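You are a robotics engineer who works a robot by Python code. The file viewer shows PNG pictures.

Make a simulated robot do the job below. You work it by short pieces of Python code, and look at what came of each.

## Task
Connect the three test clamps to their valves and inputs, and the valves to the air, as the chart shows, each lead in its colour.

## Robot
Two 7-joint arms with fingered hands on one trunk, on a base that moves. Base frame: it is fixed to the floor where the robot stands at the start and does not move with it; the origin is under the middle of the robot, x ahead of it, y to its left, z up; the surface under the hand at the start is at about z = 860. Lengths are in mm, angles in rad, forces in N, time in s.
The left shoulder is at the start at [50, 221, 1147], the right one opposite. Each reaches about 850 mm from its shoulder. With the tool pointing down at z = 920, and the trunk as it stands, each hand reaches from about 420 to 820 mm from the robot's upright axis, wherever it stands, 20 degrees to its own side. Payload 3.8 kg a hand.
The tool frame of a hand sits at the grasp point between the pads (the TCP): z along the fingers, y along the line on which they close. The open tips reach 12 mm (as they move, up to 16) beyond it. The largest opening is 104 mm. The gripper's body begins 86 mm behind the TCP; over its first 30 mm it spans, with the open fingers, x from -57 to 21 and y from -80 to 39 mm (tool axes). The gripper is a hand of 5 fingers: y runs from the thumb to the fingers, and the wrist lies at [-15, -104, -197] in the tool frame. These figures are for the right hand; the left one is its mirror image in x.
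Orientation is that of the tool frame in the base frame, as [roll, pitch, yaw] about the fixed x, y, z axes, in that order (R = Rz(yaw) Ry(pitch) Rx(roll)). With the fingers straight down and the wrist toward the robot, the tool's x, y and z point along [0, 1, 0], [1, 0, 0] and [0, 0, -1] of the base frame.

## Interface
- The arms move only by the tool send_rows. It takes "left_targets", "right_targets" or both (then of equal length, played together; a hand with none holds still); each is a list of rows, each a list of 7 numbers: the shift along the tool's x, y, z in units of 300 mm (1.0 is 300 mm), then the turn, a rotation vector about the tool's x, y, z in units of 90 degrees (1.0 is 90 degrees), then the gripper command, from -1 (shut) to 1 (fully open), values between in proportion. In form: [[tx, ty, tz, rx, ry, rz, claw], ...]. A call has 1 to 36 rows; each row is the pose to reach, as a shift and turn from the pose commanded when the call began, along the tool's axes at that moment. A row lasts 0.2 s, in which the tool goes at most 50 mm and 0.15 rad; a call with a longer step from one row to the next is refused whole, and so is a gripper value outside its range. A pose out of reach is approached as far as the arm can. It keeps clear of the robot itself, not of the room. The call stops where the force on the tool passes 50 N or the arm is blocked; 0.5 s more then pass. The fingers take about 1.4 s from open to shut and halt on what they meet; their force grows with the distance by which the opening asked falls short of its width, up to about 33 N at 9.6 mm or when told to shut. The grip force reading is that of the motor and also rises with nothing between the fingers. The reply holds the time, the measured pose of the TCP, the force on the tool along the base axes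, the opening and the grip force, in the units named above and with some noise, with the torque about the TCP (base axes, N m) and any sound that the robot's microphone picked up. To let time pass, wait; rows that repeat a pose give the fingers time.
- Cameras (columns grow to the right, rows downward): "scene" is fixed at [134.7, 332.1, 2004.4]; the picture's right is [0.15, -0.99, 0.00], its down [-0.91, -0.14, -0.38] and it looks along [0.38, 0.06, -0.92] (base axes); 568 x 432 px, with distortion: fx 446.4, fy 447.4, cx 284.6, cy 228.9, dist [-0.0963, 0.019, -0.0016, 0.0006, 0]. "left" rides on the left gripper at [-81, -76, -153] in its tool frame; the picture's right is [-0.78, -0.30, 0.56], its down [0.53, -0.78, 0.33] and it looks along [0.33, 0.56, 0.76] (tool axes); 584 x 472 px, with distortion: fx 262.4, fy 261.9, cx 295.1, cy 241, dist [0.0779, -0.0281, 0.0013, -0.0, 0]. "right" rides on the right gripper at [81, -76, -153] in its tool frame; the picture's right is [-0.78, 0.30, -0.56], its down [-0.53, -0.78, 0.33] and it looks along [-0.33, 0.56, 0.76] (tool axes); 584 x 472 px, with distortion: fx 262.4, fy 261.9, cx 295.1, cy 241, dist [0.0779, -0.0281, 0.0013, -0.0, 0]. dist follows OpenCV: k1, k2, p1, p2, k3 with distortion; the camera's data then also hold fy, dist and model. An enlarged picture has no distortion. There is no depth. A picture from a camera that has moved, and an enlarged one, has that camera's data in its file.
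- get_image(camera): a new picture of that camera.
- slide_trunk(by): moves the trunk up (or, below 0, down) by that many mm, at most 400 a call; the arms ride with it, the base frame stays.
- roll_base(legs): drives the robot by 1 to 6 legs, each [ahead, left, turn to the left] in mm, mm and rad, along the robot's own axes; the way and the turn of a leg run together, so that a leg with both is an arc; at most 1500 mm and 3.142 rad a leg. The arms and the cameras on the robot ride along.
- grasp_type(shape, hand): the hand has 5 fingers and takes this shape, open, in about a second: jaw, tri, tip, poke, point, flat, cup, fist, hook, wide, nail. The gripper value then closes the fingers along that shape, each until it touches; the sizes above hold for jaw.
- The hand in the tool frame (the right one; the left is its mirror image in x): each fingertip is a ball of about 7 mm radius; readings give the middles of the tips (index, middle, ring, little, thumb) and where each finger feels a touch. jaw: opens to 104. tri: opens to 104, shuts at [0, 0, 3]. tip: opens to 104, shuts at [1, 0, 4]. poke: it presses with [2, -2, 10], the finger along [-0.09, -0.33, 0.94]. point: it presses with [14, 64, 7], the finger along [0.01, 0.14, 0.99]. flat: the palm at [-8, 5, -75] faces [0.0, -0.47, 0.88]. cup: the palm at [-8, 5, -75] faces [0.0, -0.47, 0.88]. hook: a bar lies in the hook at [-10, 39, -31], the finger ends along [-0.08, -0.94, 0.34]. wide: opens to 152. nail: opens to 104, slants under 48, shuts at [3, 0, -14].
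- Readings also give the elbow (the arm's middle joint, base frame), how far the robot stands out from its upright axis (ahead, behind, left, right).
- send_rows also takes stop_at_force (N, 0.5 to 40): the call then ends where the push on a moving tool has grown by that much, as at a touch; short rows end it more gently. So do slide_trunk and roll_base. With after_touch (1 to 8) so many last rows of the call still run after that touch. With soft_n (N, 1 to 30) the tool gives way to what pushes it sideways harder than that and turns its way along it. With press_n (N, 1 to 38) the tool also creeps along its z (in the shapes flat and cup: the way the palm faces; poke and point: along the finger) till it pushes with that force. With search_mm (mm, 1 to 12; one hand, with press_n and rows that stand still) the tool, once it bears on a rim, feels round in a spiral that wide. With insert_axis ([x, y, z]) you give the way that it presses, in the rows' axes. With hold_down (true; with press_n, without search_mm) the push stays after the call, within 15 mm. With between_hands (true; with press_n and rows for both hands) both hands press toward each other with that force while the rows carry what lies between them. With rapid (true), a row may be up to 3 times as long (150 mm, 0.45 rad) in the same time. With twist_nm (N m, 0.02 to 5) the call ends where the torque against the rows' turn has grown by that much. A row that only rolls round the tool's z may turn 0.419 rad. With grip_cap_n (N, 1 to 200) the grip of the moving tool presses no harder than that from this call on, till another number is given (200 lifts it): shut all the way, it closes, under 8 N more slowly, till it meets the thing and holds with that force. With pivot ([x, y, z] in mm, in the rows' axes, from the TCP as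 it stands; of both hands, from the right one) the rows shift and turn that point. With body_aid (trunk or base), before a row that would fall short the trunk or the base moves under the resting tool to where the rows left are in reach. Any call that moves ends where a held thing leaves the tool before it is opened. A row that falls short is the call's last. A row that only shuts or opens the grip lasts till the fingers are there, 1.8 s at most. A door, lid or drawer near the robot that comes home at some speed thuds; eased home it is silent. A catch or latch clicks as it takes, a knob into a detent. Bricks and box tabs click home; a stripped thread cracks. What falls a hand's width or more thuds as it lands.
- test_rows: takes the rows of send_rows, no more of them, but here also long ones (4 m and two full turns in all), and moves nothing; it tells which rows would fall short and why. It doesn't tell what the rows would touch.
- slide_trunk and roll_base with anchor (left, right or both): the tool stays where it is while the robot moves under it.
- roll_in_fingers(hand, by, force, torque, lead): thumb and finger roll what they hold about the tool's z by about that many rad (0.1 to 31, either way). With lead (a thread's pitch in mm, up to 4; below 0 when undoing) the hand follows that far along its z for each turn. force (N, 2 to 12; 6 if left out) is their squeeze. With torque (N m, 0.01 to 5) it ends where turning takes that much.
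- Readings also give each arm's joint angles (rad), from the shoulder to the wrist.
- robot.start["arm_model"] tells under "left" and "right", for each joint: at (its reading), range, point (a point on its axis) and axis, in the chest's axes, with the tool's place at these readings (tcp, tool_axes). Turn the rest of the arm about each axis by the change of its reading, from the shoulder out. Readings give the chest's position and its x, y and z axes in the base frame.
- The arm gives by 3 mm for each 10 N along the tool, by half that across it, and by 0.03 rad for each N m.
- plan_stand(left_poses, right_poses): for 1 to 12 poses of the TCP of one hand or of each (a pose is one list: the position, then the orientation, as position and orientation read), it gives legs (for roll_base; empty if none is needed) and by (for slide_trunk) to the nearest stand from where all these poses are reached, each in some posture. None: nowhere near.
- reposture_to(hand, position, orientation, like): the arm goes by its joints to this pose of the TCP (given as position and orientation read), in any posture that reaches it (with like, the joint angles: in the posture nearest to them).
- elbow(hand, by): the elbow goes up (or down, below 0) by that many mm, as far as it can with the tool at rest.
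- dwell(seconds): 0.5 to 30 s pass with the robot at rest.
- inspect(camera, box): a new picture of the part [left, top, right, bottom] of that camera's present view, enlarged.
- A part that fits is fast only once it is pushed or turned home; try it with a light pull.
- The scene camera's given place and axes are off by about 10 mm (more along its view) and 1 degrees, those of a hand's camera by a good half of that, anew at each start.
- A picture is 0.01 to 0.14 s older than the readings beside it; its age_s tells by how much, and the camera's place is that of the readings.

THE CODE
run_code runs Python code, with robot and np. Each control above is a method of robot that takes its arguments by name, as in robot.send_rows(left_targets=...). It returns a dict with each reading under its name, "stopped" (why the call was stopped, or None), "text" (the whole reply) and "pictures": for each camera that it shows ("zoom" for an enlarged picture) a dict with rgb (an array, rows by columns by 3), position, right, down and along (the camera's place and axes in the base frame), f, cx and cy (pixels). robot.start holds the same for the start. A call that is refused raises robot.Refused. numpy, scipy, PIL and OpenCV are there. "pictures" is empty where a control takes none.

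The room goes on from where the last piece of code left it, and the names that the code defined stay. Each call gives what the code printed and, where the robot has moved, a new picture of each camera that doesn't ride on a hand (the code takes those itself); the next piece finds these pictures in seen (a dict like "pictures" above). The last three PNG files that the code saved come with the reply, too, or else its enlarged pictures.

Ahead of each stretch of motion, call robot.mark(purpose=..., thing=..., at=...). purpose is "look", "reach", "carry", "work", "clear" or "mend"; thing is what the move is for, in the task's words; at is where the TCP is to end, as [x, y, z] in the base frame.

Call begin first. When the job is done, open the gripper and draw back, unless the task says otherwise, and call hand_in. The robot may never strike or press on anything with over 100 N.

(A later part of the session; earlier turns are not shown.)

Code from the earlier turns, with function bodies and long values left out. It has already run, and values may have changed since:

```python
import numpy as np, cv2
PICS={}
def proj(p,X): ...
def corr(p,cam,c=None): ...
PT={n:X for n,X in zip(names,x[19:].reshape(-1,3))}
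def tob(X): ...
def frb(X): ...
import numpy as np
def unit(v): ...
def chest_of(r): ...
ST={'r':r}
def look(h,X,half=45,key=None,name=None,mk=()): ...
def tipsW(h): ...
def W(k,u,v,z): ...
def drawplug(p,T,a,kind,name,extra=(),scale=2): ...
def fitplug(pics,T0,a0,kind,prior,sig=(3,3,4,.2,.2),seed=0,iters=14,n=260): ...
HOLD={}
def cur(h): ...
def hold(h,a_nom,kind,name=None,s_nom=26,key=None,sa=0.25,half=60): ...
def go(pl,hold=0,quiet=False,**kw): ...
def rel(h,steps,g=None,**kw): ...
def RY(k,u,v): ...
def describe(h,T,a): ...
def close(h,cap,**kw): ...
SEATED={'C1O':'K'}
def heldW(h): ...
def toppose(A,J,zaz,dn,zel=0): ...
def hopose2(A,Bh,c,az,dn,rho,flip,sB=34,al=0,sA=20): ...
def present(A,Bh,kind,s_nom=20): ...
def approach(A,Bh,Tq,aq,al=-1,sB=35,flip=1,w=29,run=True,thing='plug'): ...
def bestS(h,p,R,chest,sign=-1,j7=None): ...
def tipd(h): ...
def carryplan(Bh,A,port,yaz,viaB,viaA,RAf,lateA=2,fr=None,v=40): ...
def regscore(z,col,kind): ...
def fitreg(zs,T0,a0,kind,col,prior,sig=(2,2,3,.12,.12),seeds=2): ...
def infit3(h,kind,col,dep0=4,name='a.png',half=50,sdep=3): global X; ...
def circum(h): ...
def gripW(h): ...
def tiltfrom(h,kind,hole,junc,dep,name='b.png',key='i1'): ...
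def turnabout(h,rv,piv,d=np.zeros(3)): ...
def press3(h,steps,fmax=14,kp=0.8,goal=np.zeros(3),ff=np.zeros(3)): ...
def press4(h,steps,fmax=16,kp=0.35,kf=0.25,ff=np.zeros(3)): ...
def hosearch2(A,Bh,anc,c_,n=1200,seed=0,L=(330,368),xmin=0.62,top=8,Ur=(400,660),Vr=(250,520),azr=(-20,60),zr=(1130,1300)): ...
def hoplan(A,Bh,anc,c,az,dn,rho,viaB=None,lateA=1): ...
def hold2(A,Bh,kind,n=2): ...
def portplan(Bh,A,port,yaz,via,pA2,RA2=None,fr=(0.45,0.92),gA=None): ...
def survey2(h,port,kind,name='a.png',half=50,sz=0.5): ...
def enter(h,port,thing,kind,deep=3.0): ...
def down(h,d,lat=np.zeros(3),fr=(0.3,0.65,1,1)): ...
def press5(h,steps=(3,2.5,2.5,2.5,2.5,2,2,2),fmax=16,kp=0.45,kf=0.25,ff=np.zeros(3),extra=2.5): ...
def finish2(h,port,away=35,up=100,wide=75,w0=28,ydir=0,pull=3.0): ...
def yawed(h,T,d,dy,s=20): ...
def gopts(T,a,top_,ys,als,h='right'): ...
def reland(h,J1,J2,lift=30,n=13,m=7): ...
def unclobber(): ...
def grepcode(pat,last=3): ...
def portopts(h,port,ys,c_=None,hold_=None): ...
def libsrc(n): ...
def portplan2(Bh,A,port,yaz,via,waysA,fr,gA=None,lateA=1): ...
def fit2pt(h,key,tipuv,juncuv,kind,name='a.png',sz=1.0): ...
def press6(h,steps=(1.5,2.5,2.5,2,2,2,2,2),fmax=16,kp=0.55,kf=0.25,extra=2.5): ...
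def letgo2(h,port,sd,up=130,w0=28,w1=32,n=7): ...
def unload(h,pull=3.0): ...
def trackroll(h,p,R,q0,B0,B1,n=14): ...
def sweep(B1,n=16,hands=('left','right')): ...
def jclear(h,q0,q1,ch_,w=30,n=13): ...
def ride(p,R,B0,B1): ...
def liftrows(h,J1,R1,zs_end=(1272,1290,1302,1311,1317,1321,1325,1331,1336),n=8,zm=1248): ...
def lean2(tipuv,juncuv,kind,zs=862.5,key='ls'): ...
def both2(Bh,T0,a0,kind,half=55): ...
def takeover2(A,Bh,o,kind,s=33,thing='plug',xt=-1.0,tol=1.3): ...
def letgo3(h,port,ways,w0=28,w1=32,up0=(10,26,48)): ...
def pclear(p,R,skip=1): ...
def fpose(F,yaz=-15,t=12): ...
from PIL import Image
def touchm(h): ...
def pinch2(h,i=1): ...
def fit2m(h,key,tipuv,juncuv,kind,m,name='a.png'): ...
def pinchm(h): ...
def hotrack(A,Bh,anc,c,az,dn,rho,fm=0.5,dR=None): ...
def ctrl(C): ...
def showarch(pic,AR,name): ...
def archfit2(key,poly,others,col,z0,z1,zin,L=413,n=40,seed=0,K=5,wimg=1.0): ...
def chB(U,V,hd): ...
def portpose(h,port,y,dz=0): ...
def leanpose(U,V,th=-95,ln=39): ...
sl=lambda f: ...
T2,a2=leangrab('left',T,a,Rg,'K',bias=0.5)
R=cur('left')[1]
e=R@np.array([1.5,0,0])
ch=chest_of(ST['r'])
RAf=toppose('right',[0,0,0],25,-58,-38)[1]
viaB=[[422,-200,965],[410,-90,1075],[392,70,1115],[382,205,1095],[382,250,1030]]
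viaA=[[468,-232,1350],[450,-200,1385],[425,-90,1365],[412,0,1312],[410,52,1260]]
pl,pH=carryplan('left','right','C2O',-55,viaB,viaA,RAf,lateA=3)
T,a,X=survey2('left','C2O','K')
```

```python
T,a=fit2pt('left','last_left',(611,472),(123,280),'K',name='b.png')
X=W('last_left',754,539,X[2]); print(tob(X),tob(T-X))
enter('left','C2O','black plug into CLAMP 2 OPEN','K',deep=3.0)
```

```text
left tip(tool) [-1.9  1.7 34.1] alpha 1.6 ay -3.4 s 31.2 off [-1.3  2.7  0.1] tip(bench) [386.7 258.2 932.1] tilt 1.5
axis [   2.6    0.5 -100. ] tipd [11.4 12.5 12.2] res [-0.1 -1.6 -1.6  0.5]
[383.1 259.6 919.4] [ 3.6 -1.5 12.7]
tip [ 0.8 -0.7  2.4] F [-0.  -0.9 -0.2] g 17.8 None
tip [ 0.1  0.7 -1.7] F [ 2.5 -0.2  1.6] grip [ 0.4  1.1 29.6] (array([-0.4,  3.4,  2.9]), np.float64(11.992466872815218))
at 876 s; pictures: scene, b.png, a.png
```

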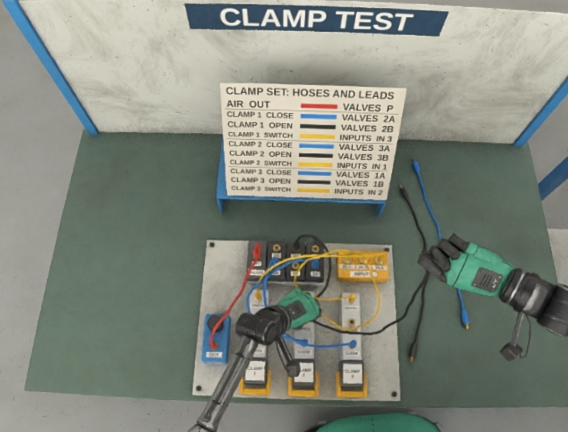

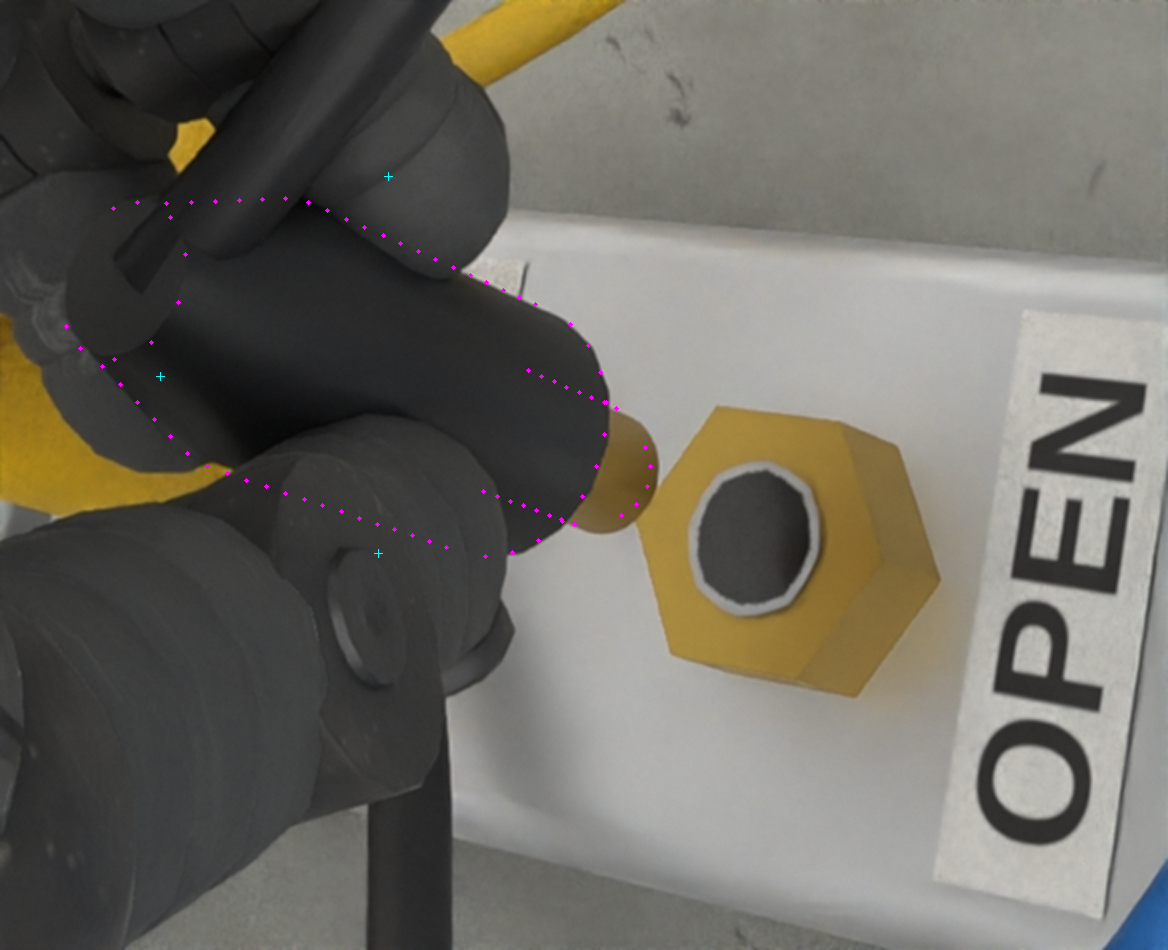

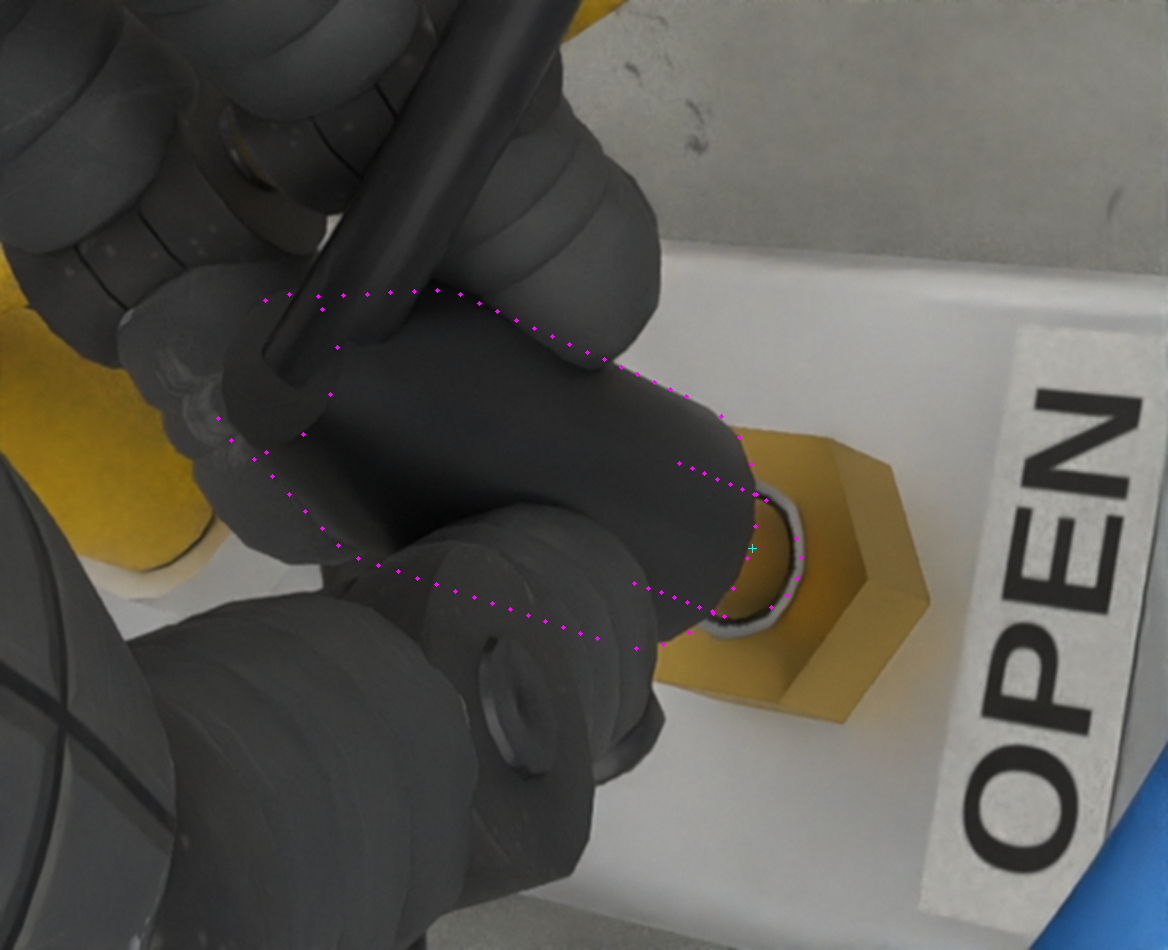

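```python
T_,a_,Xh=tiltfrom('left','K',(733,556),(280,373),1.8)
tilt=np.degrees(np.arccos(-a_[2]))
if tilt<3.3:
    X=Xh; ok=press5('left',steps=(2.5,2.5,2.5,2.5,2.5,2,2,2,2)); print(ok)
    z=look('left',X+[0,0,18],50,'i1'); drawplug(z,*heldW('left'),'K','a.png',[X])
```

```text
hole [1.3 0.7 0. ] axis [  3.8   0.5 -99.9]
left tip(tool) [-0.9  2.4 34.3] alpha 0.2 ay -2.4 s 31.4 off [-1.   2.8  0.1] tip(bench) [384.5 260.3 917.6] tilt 2.2
tip [ 1.6 -0.3 -2.7] grip [ 0.3 -0.5] [-0.4  3.4] F [0.4 1.  3.6] None []
tip [ 0.8 -1.  -5.8] grip [-0.4 -1.1] [-0.4  3.4] F [ 0.1 -0.3  2.2] None []
tip [ 1.  -0.2 -5.7] grip [-0.2 -0.3] [-0.4  3.4] F [-0.1 -0.6  5.2] None []
tip [ 0.8  0.5 -7.6] grip [-0.5  0.4] [-0.4  3.4] F [-1.3  0.8  9.4] None []
tip [ 1.2 -0.4 -7.5] grip [-0.2 -0.5] [-0.4  3.4] F [-0.8  1.9 12.1] None []
tip [ 0.6 -0.5 -8.6] grip [-0.8 -0.5] [-0.4  3.4] F [ 1.4  0.2 12.7] None []
tip [  1.8  -0.3 -11.5] grip [ 0.3 -0.4] [-0.4  3.4] F [0.8 0.8 9.7] None ['heard: snap']
tip [  0.5   0.1 -12.2] grip [-1.  0.] [-0.4  3.4] F [-0.9  0.6 16.3] None []
True
at 882 s; pictures: scene, b.png, a.png
```

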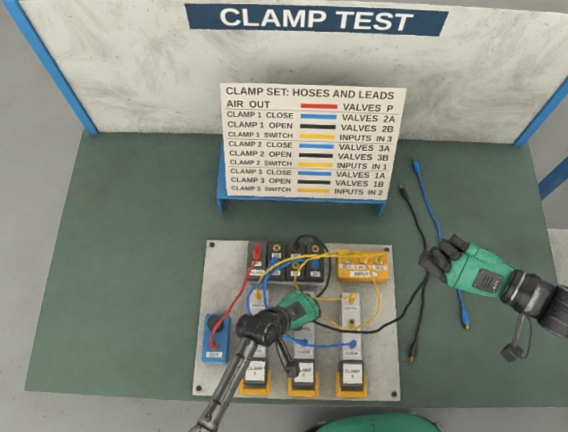

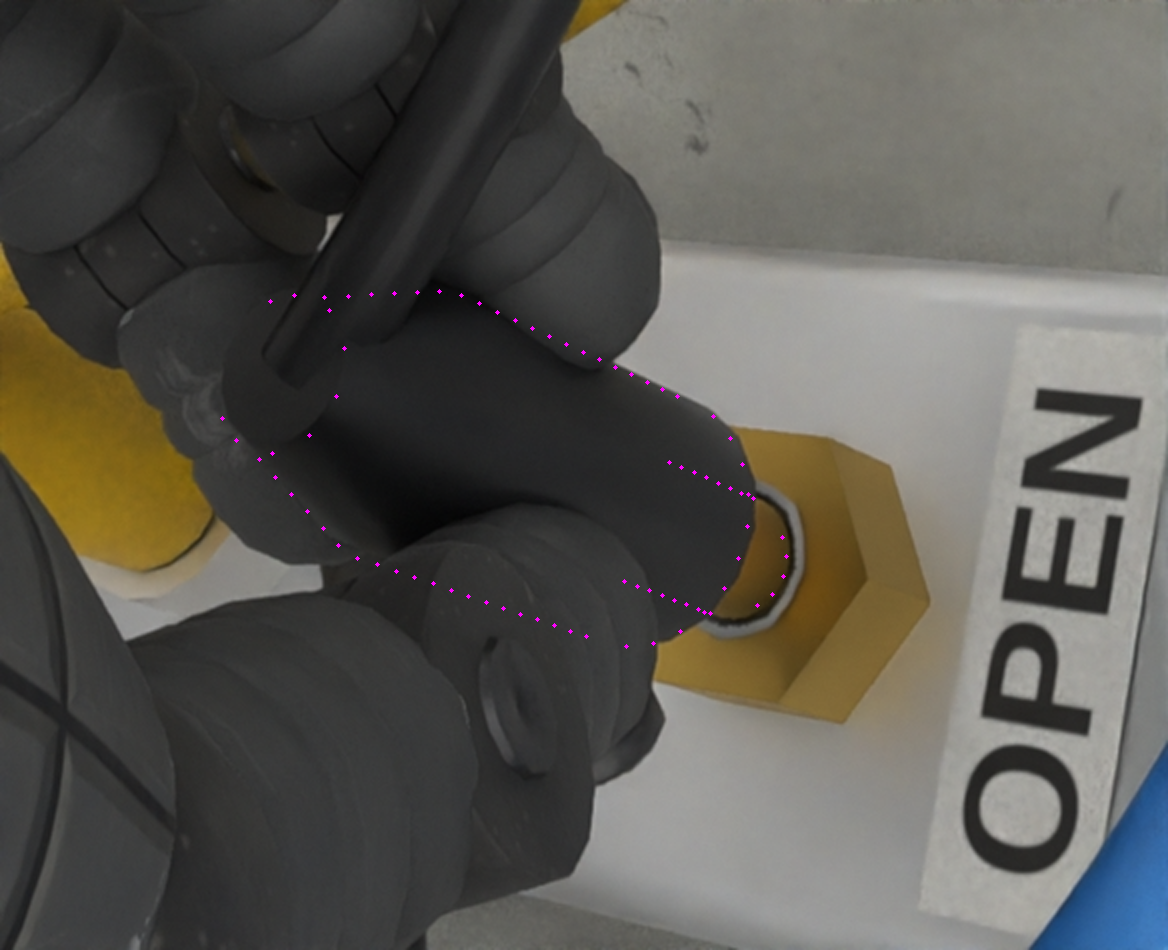

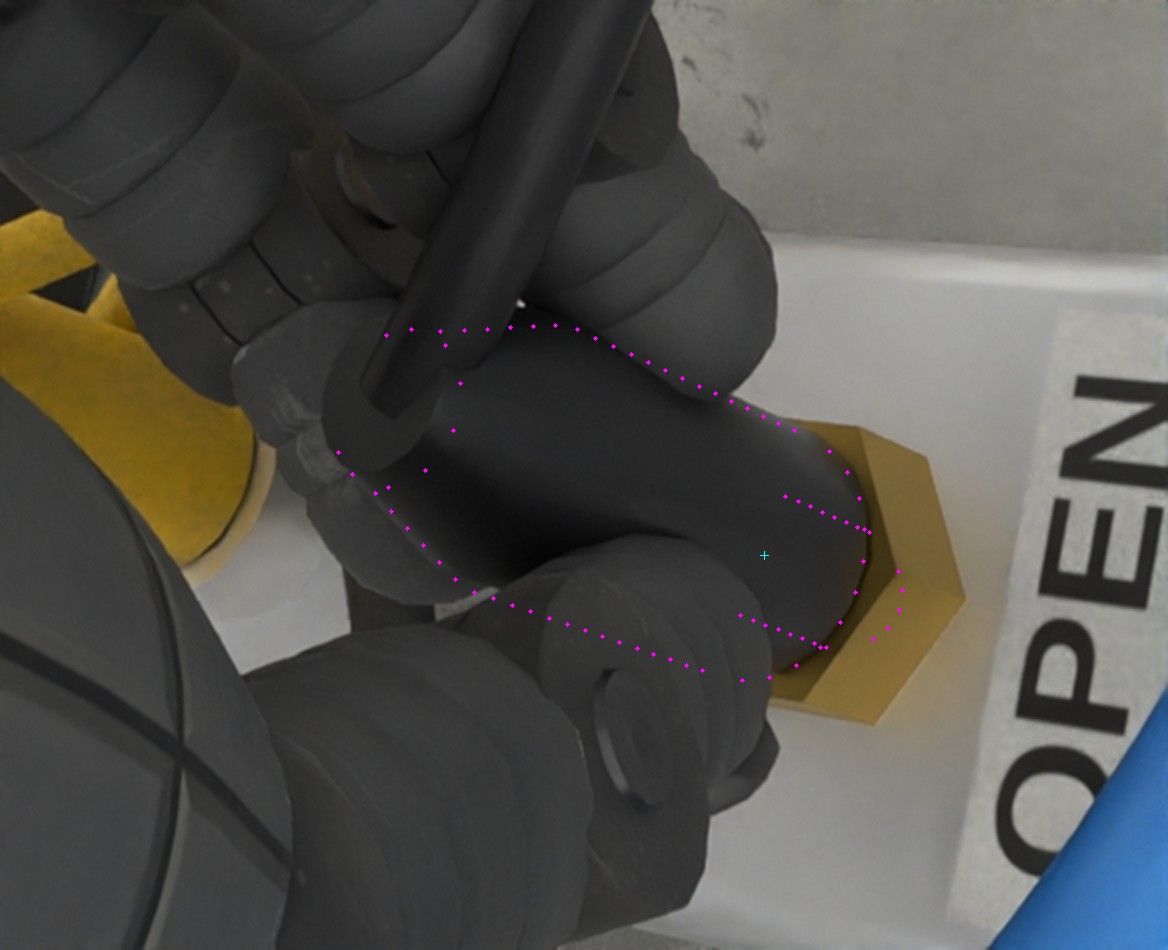

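```python
unload('left',6); SEATED['C2O']='K2'
hold('right',HOLD['right'][1],'K','a.png',s_nom=21)
anc=PT['C2O']+[0,0,37]; ch=chest_of(ST['r'])
res=hosearch2('right','left',anc,ch,n=900,Ur=(400,620),Vr=(-60,160),azr=(-60,10),zr=(1130,1300))
```

```text
pull: tip [ -0.2   1.  -12.1] F [ 1.  -0.3 -2.9] []
score 46 right tip(tool) [-18.1   0.4 -17.5] alpha -96.9 ay 2.3 s 22.0 off [ 0.1  1.3 -0.2] tip(bench) [ 445.3   41.1 1293.4] tilt 139.2
(0.41, 0.83, 0.72, [480.0, 150.0, 1290.0], -30.0, 10.0, -30.0, 359, [0.8, -0.6, -0.1], 99, [0.6, -0.4, 1.0], [2.0, -1.0, -1.6])
(0.4, 0.8, 0.99, [590.0, 110.0, 1210.0], -20.0, 20.0, -20.0, 349, [0.8, -0.5, -0.3], 99, [-2.0, -0.4, -2.2], [1.8, -0.8, -1.7])
(0.4, 0.75, 0.93, [590.0, 90.0, 1220.0], -20.0, 10.0, -20.0, 360, [0.7, -0.5, -0.5], 99, [-2.1, -0.5, -2.2], [1.9, -0.7, -1.9])
(0.39, 0.77, 0.7, [570.0, 20.0, 1170.0], -50.0, 20.0, -40.0, 355, [0.6, -0.6, -0.5], 77, [0.6, -0.7, 0.6], [2.2, -1.1, -1.9])
(0.39, 0.76, 0.76, [560.0, 10.0, 1180.0], -40.0, 20.0, -30.0, 364, [0.6, -0.6, -0.5], 92, [0.9, -0.5, 0.3], [2.0, -1.0, -1.8])
(0.39, 0.72, 0.76, [530.0, 70.0, 1220.0], -40.0, 40.0, -30.0, 357, [0.8, -0.6, 0.1], 99, [0.5, -0.6, 1.0], [2.0, -1.2, -1.5])
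(0.39, 0.79, 0.94, [570.0, 130.0, 1240.0], -10.0, 40.0, -10.0, 366, [0.9, -0.4, 0.1], 99, [-1.9, -0.4, -2.1], [1.9, -1.1, -1.3])
(0.39, 0.87, 1.02, [580.0, 70.0, 1170.0], -10.0, 40.0, -10.0, 345, [0.8, -0.6, -0.0], 99, [-1.9, -0.5, -2.0], [1.7, -1.0, -1.2])
at 883 s; pictures: scene, a.png
```

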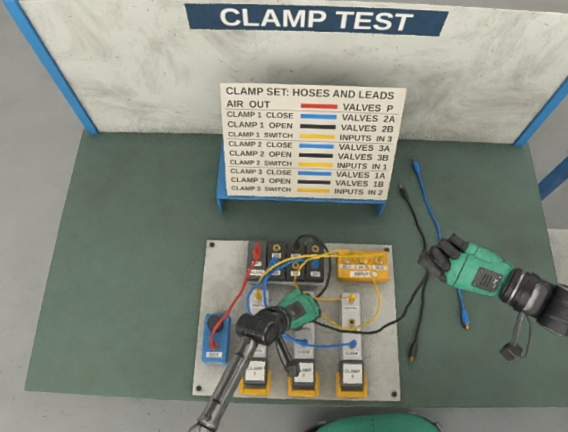

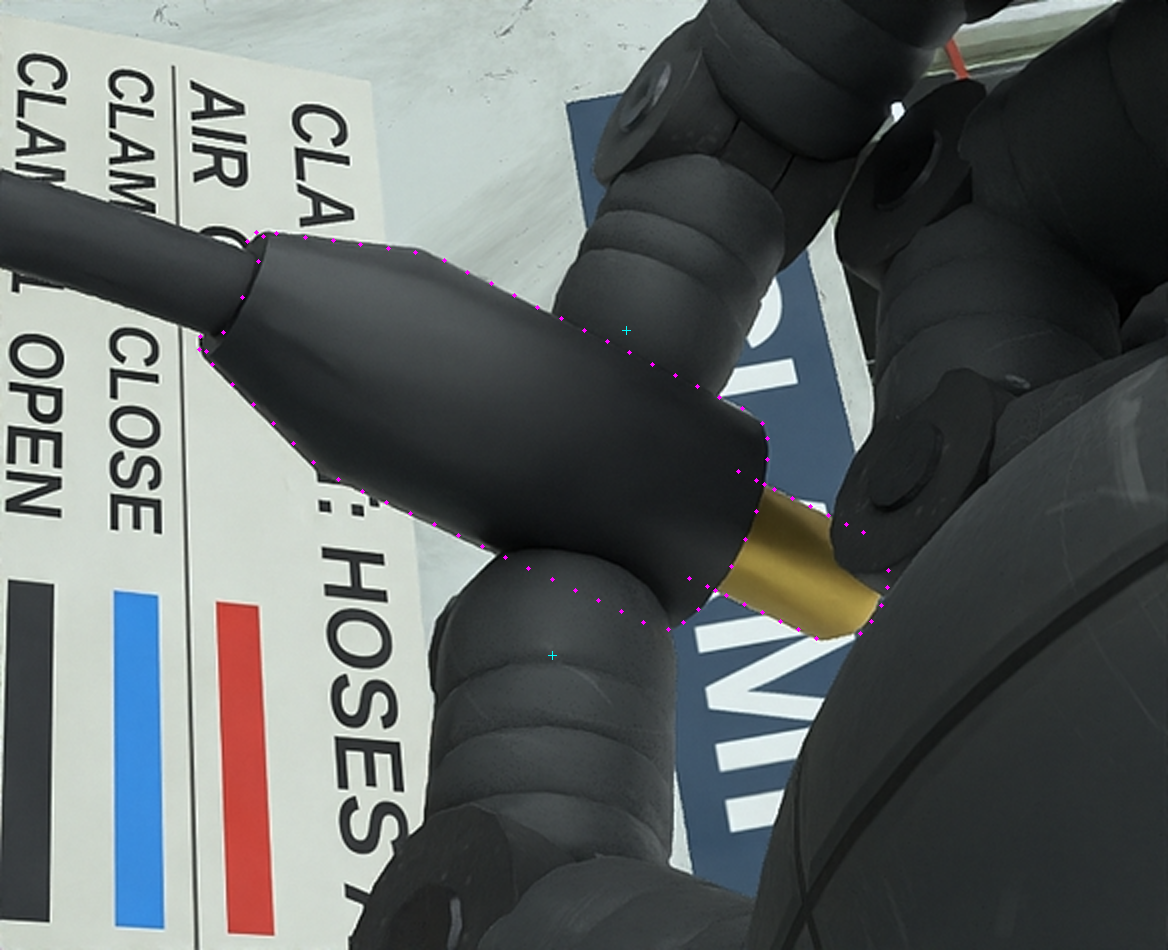

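```python
r=letgo2('left','C2O',[12,10,0],up=130)
for c,az,dn,rho in [((520,100,1242),-28,22,-24),((540,90,1225),-32,24,-26)]:
    A_,B_,a_=hopose2('right','left',np.array(c,float),az,dn,rho,1); J=frb(c)-a_*30; print(B_[1].T@unit(anc-J),np.linalg.norm(anc-J),bestS('left',*B_,ch)[0])
    pl,pA=hoplan('right','left',anc,np.array(c,float),az,dn,rho)
```

```text
t 883.9 None [] left [382.8 262.8 943.5] F [0.0, 0.3, 0.8] w 30.2 g 0.1 tips [-8.9, 20.7, 4.9] [0.4, -21.8, 3.4] touch []
["left joints allow a turn about the tool's z of: [2.443, -3.665]"]
err [-0.2  1.   0.4] 0.005 t 885.8 None [] left [ 394.5  273.  1073.6] F [0.9, 0.4, -0.1] w 32.9 g 0.0 tips [-8.7, 22.7, 3.8] [-0.2, -24.3, 3.3] touch []
[-0.8 -0.6 -0.1] 349.2625894525417 0.82
left N 14 clear 0 (99.0, 'table', [-8.5, 23.408163265306122, 3.0]) track (0.28, 0.49, 51) [1.34, 0.9, -0.62, 1.53, 2.37, -1.01, -1.83]
right N 14 clear 0 (99.0, 'table', [2.0, 15.0, -14.0]) track (0.13, 0.55, 42) [1.09, 0.3, -0.67, 1.67, 0.95, -0.43, 0.38]
arm-arm 13 56
every row is in reach
left fingertips at the last pose, as now bent (base frame): [[465.0, 203.0, 1294.0], [472.0, 208.0, 1309.0], [438.0, 263.0, 1328.0], [437.0, 270.0, 1340.0], [481.0, 246.0, 1282.0]]
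right fingertips at the last pose, as now bent (base frame): [[509.0, 168.0, 1253.0], [505.0, 120.0, 1253.0], [517.0, 108.0, 1248.0], [526.0, 99.0, 1245.0], [498.0, 160.0, 1232.0]]
[365, 365, 364, 363, 361, 359, 358, 356, 353, 351, 349, 348, 346, 346]
[(51, 205), (66, 191), (84, 175), (99, 165), (109, 157), (118, 152), (123, 145), (125, 136), (123, 127), (116, 117), (104, 106), (73, 78), (52, 61), (46, 56)]
[[67, 99], [89, 99], [116, 99], [134, 99], [151, 99], [171, 99], [192, 99], [213, 99], [227, 99], [215, 99], [198, 99], [179, 99], [172, 99], [169, 99]]
[-0.8 -0.6 -0.2] 347.2166424837179 0.93
left N 15 clear 0 (99.0, 'table', [-8.5, 23.38095238095238, 3.0]) track (0.31, 0.51, 48) [1.36, 0.78, -0.63, 1.36, 2.35, -1.11, -1.87]
right N 15 clear 0 (99.0, 'table', [2.0, 15.0, -14.0]) track (0.14, 0.55, 39) [1.05, 0.28, -0.63, 1.65, 0.88, -0.47, 0.41]
arm-arm 14 56
every row is in reach
left fingertips at the last pose, as now bent (base frame): [[491.0, 198.0, 1278.0], [499.0, 203.0, 1293.0], [468.0, 261.0, 1312.0], [469.0, 268.0, 1324.0], [509.0, 241.0, 1265.0]]
right fingertips at the last pose, as now bent (base frame): [[530.0, 160.0, 1236.0], [524.0, 113.0, 1237.0], [535.0, 100.0, 1231.0], [543.0, 90.0, 1228.0], [518.0, 153.0, 1215.0]]
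[365, 365, 364, 363, 361, 359, 357, 356, 354, 351, 349, 347, 346, 345, 344]
[(51, 206), (64, 194), (80, 180), (93, 171), (103, 164), (111, 159), (118, 152), (121, 144), (122, 134), (119, 123), (112, 113), (99, 102), (69, 76), (51, 61), (46, 56)]
[[67, 99], [85, 99], [109, 99], [125, 99], [140, 99], [155, 99], [172, 99], [191, 99], [210, 99], [204, 99], [192, 99], [178, 99], [163, 99], [157, 99], [156, 99]]
at 886 s; pictures: scene
```

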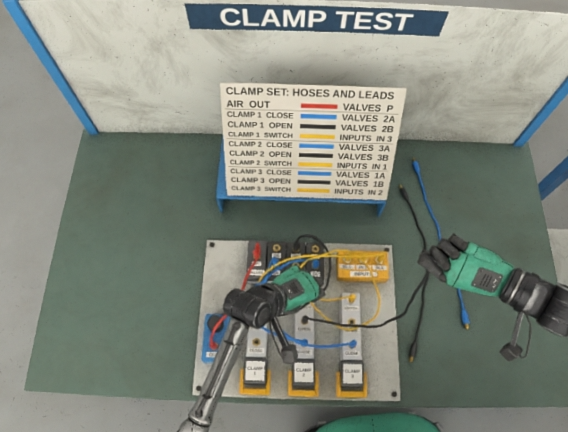

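```python
robot.mark(purpose='carry',thing='second black plug, to hand it over',at=pA.tolist())
go(pl,hold=1); print(np.round(ST['r']['left_joint angles'],2),np.round(ST['r']['right_joint angles'],2))
Tq,aq=present('right','left','K',22)
```

```text
["left joints allow a turn about the tool's z of: [1.745, -1.396]", "right joints allow a turn about the tool's z of: [3.316, -0.175]"]
err [-0.6 -1.5 -1.8] 0.008 t 889.5 None [] left [ 520.6  161.  1279. ] F [-0.2, 0.6, 0.4] w 40.4 g 0.0 tips [-9.2, 27.1, 4.0] [0.2, -26.4, 3.0] touch []
err [-1.6  0.6  0.6] 0.003 t 889.5 None [] right [ 548.4  102.6 1219.6] F [0.9, -0.3, 0.5] w 9.9 g 11.9 tips [4.4, 10.6, -13.9] [2.9, -14.2, -15.3] touch [[3.8, 6.2, -15.1], [4.7, -9.1, -16.3]]
[ 1.4  0.8 -0.8  1.4  2.5 -1.  -1.9] [ 1.2  0.4 -0.8  1.6  0.8 -0.4  0.6]
score 52 right tip(tool) [-18.1   1.1 -16.7] alpha -95.0 ay 3.7 s 22.0 off [ 0.1  1.5 -0.2] tip(bench) [ 557.3   78.1 1217.9] tilt 71.7
both: score 67 [ 0.7  0.2 -0.2] [ 76.5 -56.3 -31.3]
left tip(tool) [-49.5  25.2  94.7] alpha -0.7 ay -0.3 s 90.4 off [-50.7  25.3   0.8] tip(bench) [ 557.9   78.3 1217.7] tilt 71.8
at 890 s; pictures: scene, a.png, b.png
```

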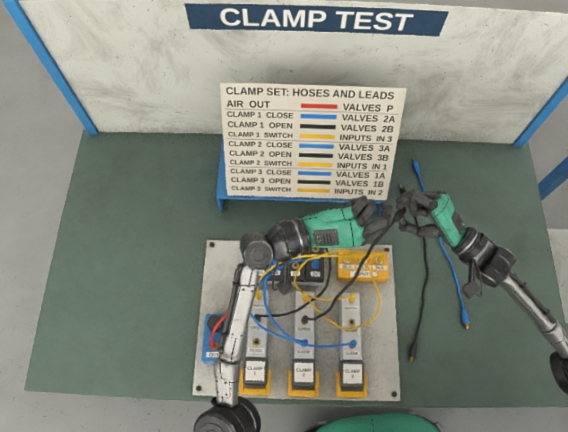

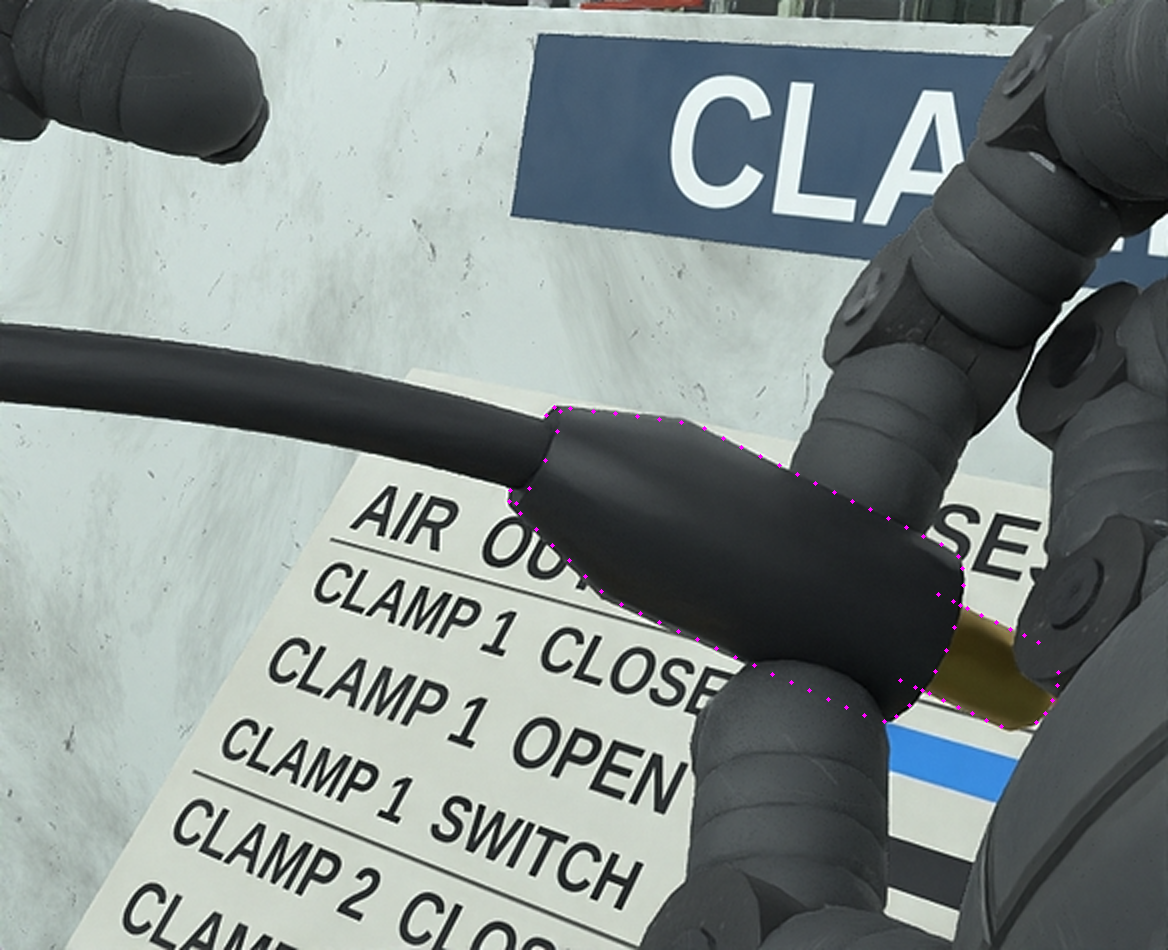

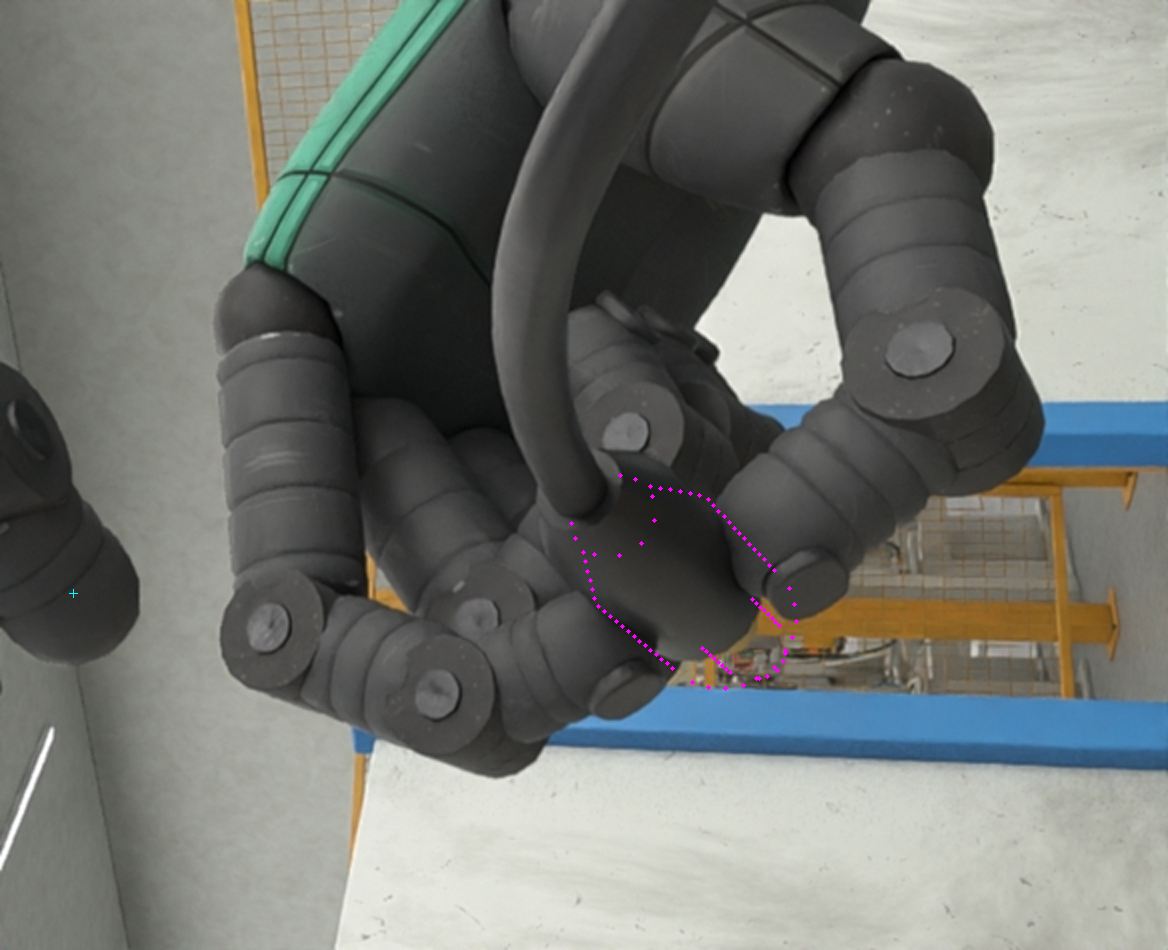

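```python
Tq,aq=heldW('right')
pl=approach('right','left',Tq,aq,sB=35,thing='second black plug')
hold('right',HOLD['right'][1],'K',None,s_nom=22); Tq,aq=heldW('right')
o=both2('left',Tq,aq,'K')
```

```text
left N 8 clear 0 (99.0, 'table', [-8.5, 26.017857142857146, 3.0]) track (0.03, 0.42, 54) [1.28, 0.76, -0.71, 1.51, 2.29, -0.91, -1.87]
arm-arm 7 9
every row is in reach
left fingertips at the last pose, as now bent (base frame): [[504.0, 134.0, 1231.0], [513.0, 138.0, 1247.0], [482.0, 198.0, 1265.0], [482.0, 206.0, 1277.0], [524.0, 182.0, 1216.0]]
["left joints allow a turn about the tool's z of: [2.094, -1.571]"]
err [-0.3  1.1 -0.9] 0.005 t 891.4 None [] left [ 529.3   97.8 1229.2] F [-0.3, 0.3, -0.3] w 30.4 g 0.0 tips [-7.0, 20.5, 4.4] [0.2, -22.0, 3.5] touch []
t 891.4 None [] right [ 548.4  102.  1219.2] F [0.2, -0.2, -0.3] w 9.9 g 11.9 tips [4.4, 10.6, -13.9] [2.9, -14.2, -15.3] touch [[4.0, 6.7, -14.5], [3.2, -7.9, -15.5]]
score 33 right tip(tool) [-17.5   0.5 -17.6] alpha -94.8 ay 3.9 s 21.4 off [ 0.2  0.8 -1.2] tip(bench) [ 555.9   77.5 1218.6] tilt 71.9
score 35 left tip(tool) [ 0.9  0.4 35.8] alpha -1.5 ay -0.9 s 32.1 off [-0.5  1.4  0. ] tip(bench) [ 555.6   77.3 1218.7] tilt 71.8
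score 15 left tip(tool) [-1.8  2.4 36. ] alpha -0.5 ay 1.7 s 32.4 off [-2.6  2.  -0. ] tip(bench) [ 553.6   75.  1217.3] tilt 72.1
at 891 s; pictures: scene, a.png, b.png
```

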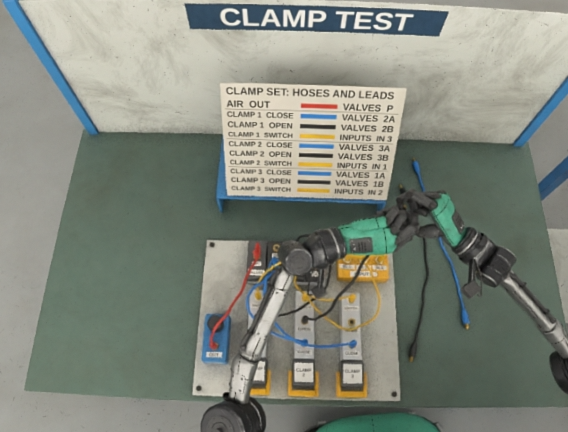

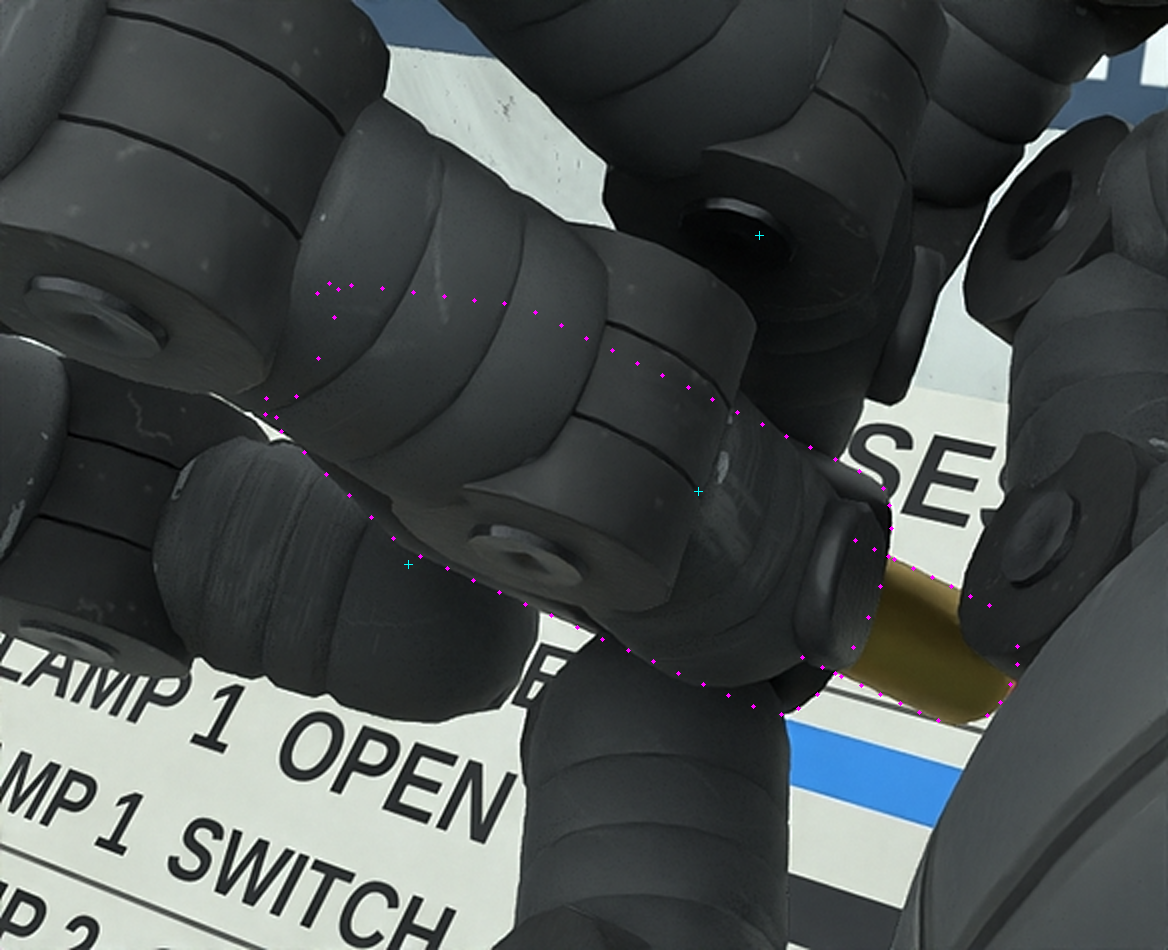

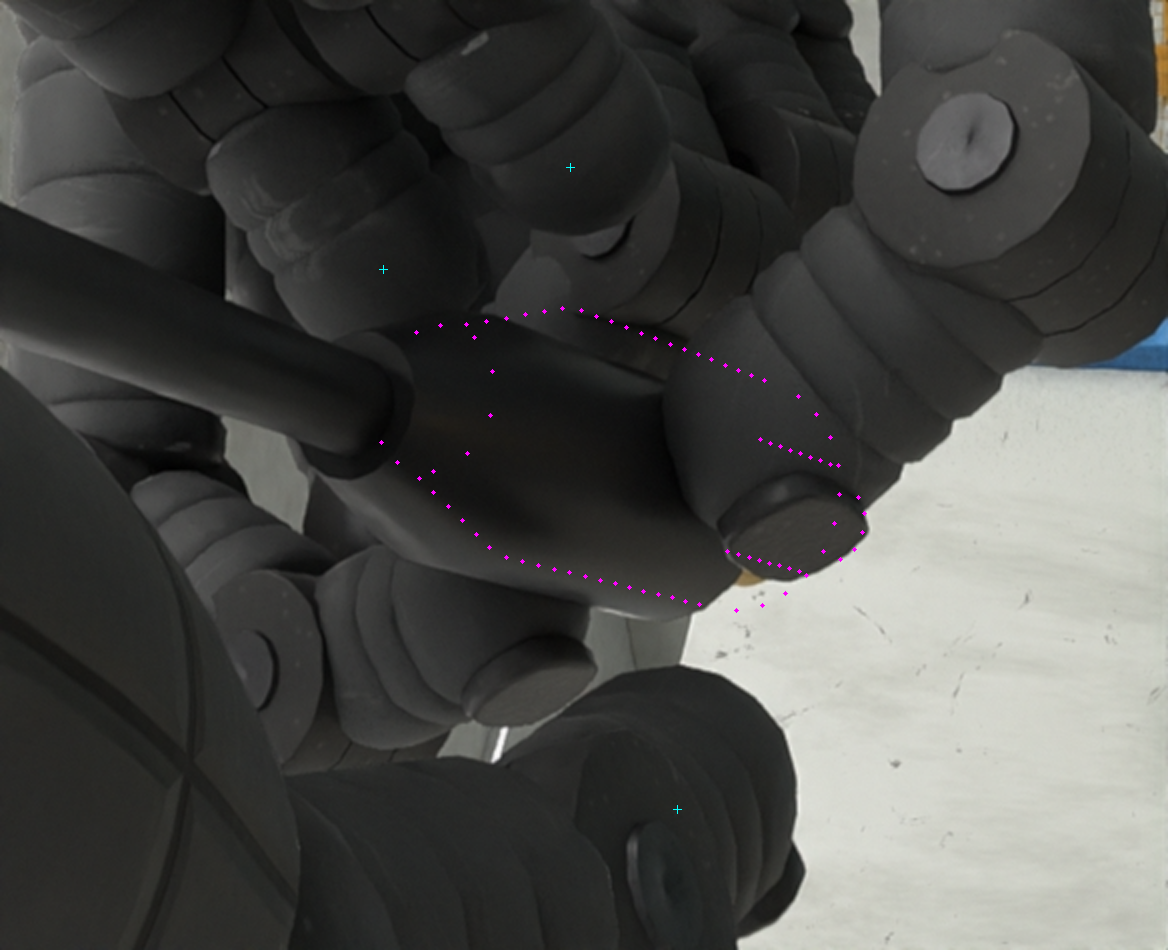

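```python
TA,aA=o['right']; JA=TA-aA*50; q=corr(PICS['zleft'],'left'); print((proj(q,JA)[0]+.5)*2,(proj(q,TA)[0]+.5)*2)
o_,dv=RY('zleft',350,406); t=((JA-o_)@aA)/(dv@aA); J=o_+dv*t; T0=J+aA*50; describe('left',T0,aA)
pz=dict(PICS['zleft']); pz['rgb']=np.clip(255*(pz['rgb']/255.)**0.5,0,255).astype(np.uint8)
TB,aB,sc,sd=fitplug([pz],T0,aA,'K',lambda T_,a_:[(T_-T0)@aA/1.0]+list((T_-a_*50-J)/0.7)+list((a_-aA)/0.05),sig=(.7,.7,.7,.03,.03)); print(sc); describe('left',TB,aB)
drawplug(pz,TB,aB,'K','b.png',list(tipsW('left')[[0,1,4]]))
print(ST['r']['left_fingertips'],ST['r']['left_touch'])
```

```text
[408.1 408.1] [807.1 562.9]
left tip(tool) [ 4.7  2.5 35.7] alpha -1.5 ay -0.9 s 32.1 off [ 3.3  3.6 -0. ] tip(bench) [ 556.6   76.4 1222.8] tilt 71.8
20.84263796528292
left tip(tool) [ 4.4  4.  35.7] alpha -1.4 ay 0.7 s 32.1 off [ 3.   4.2 -0.1] tip(bench) [ 555.7   75.1 1223.3] tilt 72.5
Traceback (most recent call last):
  File "code459", line 6, in <module>
    print(ST['r']['left_fingertips'],ST['r']['left_touch'])
                                     ~~~~~~~^^^^^^^^^^^^^^
KeyError: 'left_touch'
at 891 s; pictures: b.png
```

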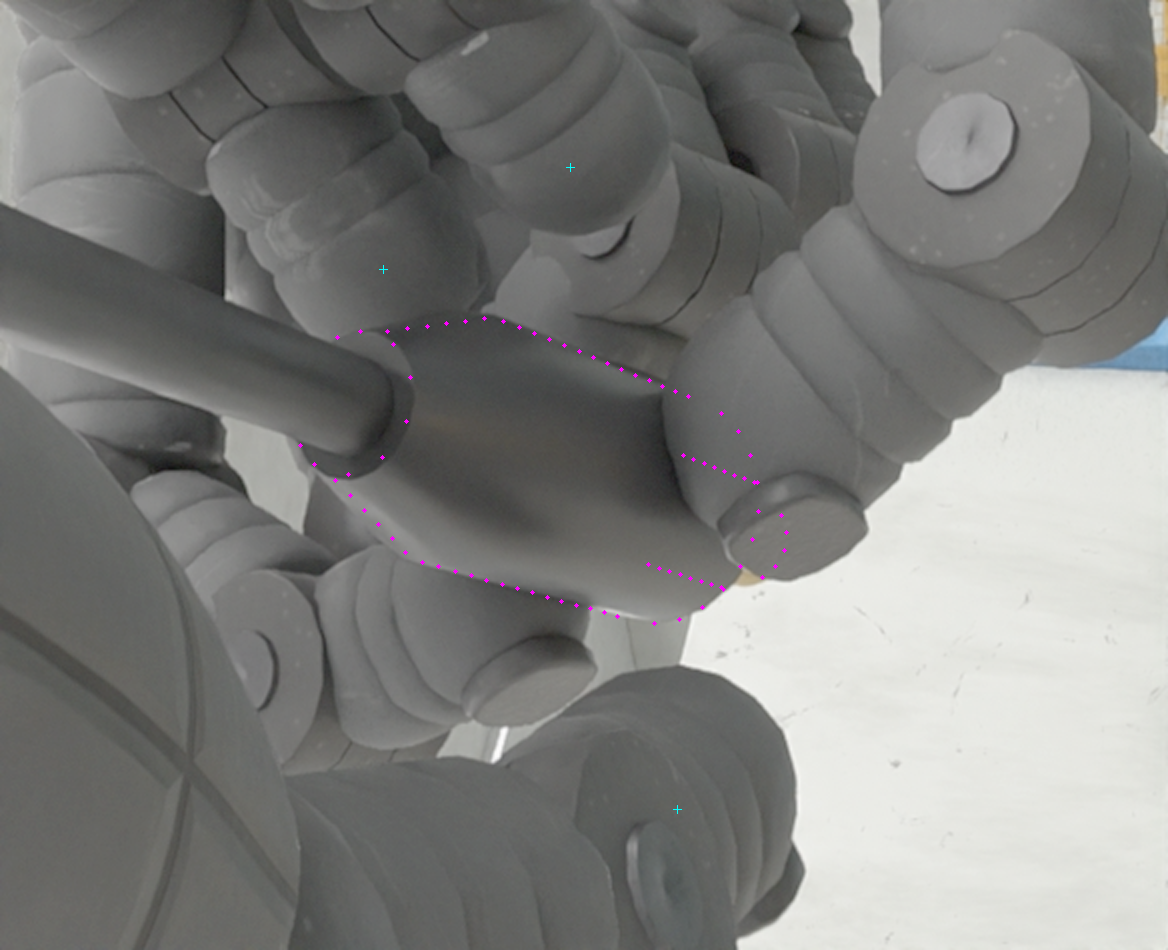

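```python
def drawballs(pic,pts,name,T=None,a=None,kind='K',gam=0.5,r=7.0):
    pz=dict(pic); pz['rgb']=np.clip(255*(pic['rgb']/255.)**gam,0,255).astype(np.uint8)
    im=drawplug(pz,T,a,kind,None) if T is not None else cv2.resize(pz['rgb'],None,fx=2,fy=2,interpolation=cv2.INTER_CUBIC)
    q=corr(pic,pic['cam']); out=[]
    for P_ in pts:
        u,v=(proj(q,P_)[0]+.5)*2-.5; rr=2*r*q['f']/((P_-q['position'])@q['along']); out.append((round(u),round(v),round(rr)))
        for t in np.arange(0,360,10): cv2.circle(im,(int(round(u+rr*np.cos(np.radians(t)))),int(round(v+rr*np.sin(np.radians(t))))),2,(0,255,255),-1)
    Image.fromarray(im).save(name); return out
tl=tipsW('left')[[0,1,4]]; tr=tipsW('right')[[0,4]]
print(drawballs(PICS['zright'],list(tl)+list(tr),'a.png',TA,aA))
print(drawballs(PICS['zleft'],list(tl)+list(tr),'b.png',TA,aA))
```

```text
[(698, 491, 130), (759, 235, 124), (408, 564, 104), (735, 389, 108), (654, 745, 118)]
[(570, 167, 103), (383, 269, 100), (677, 809, 117), (529, 611, 102), (819, 424, 106)]
at 891 s; pictures: a.png, b.png
```

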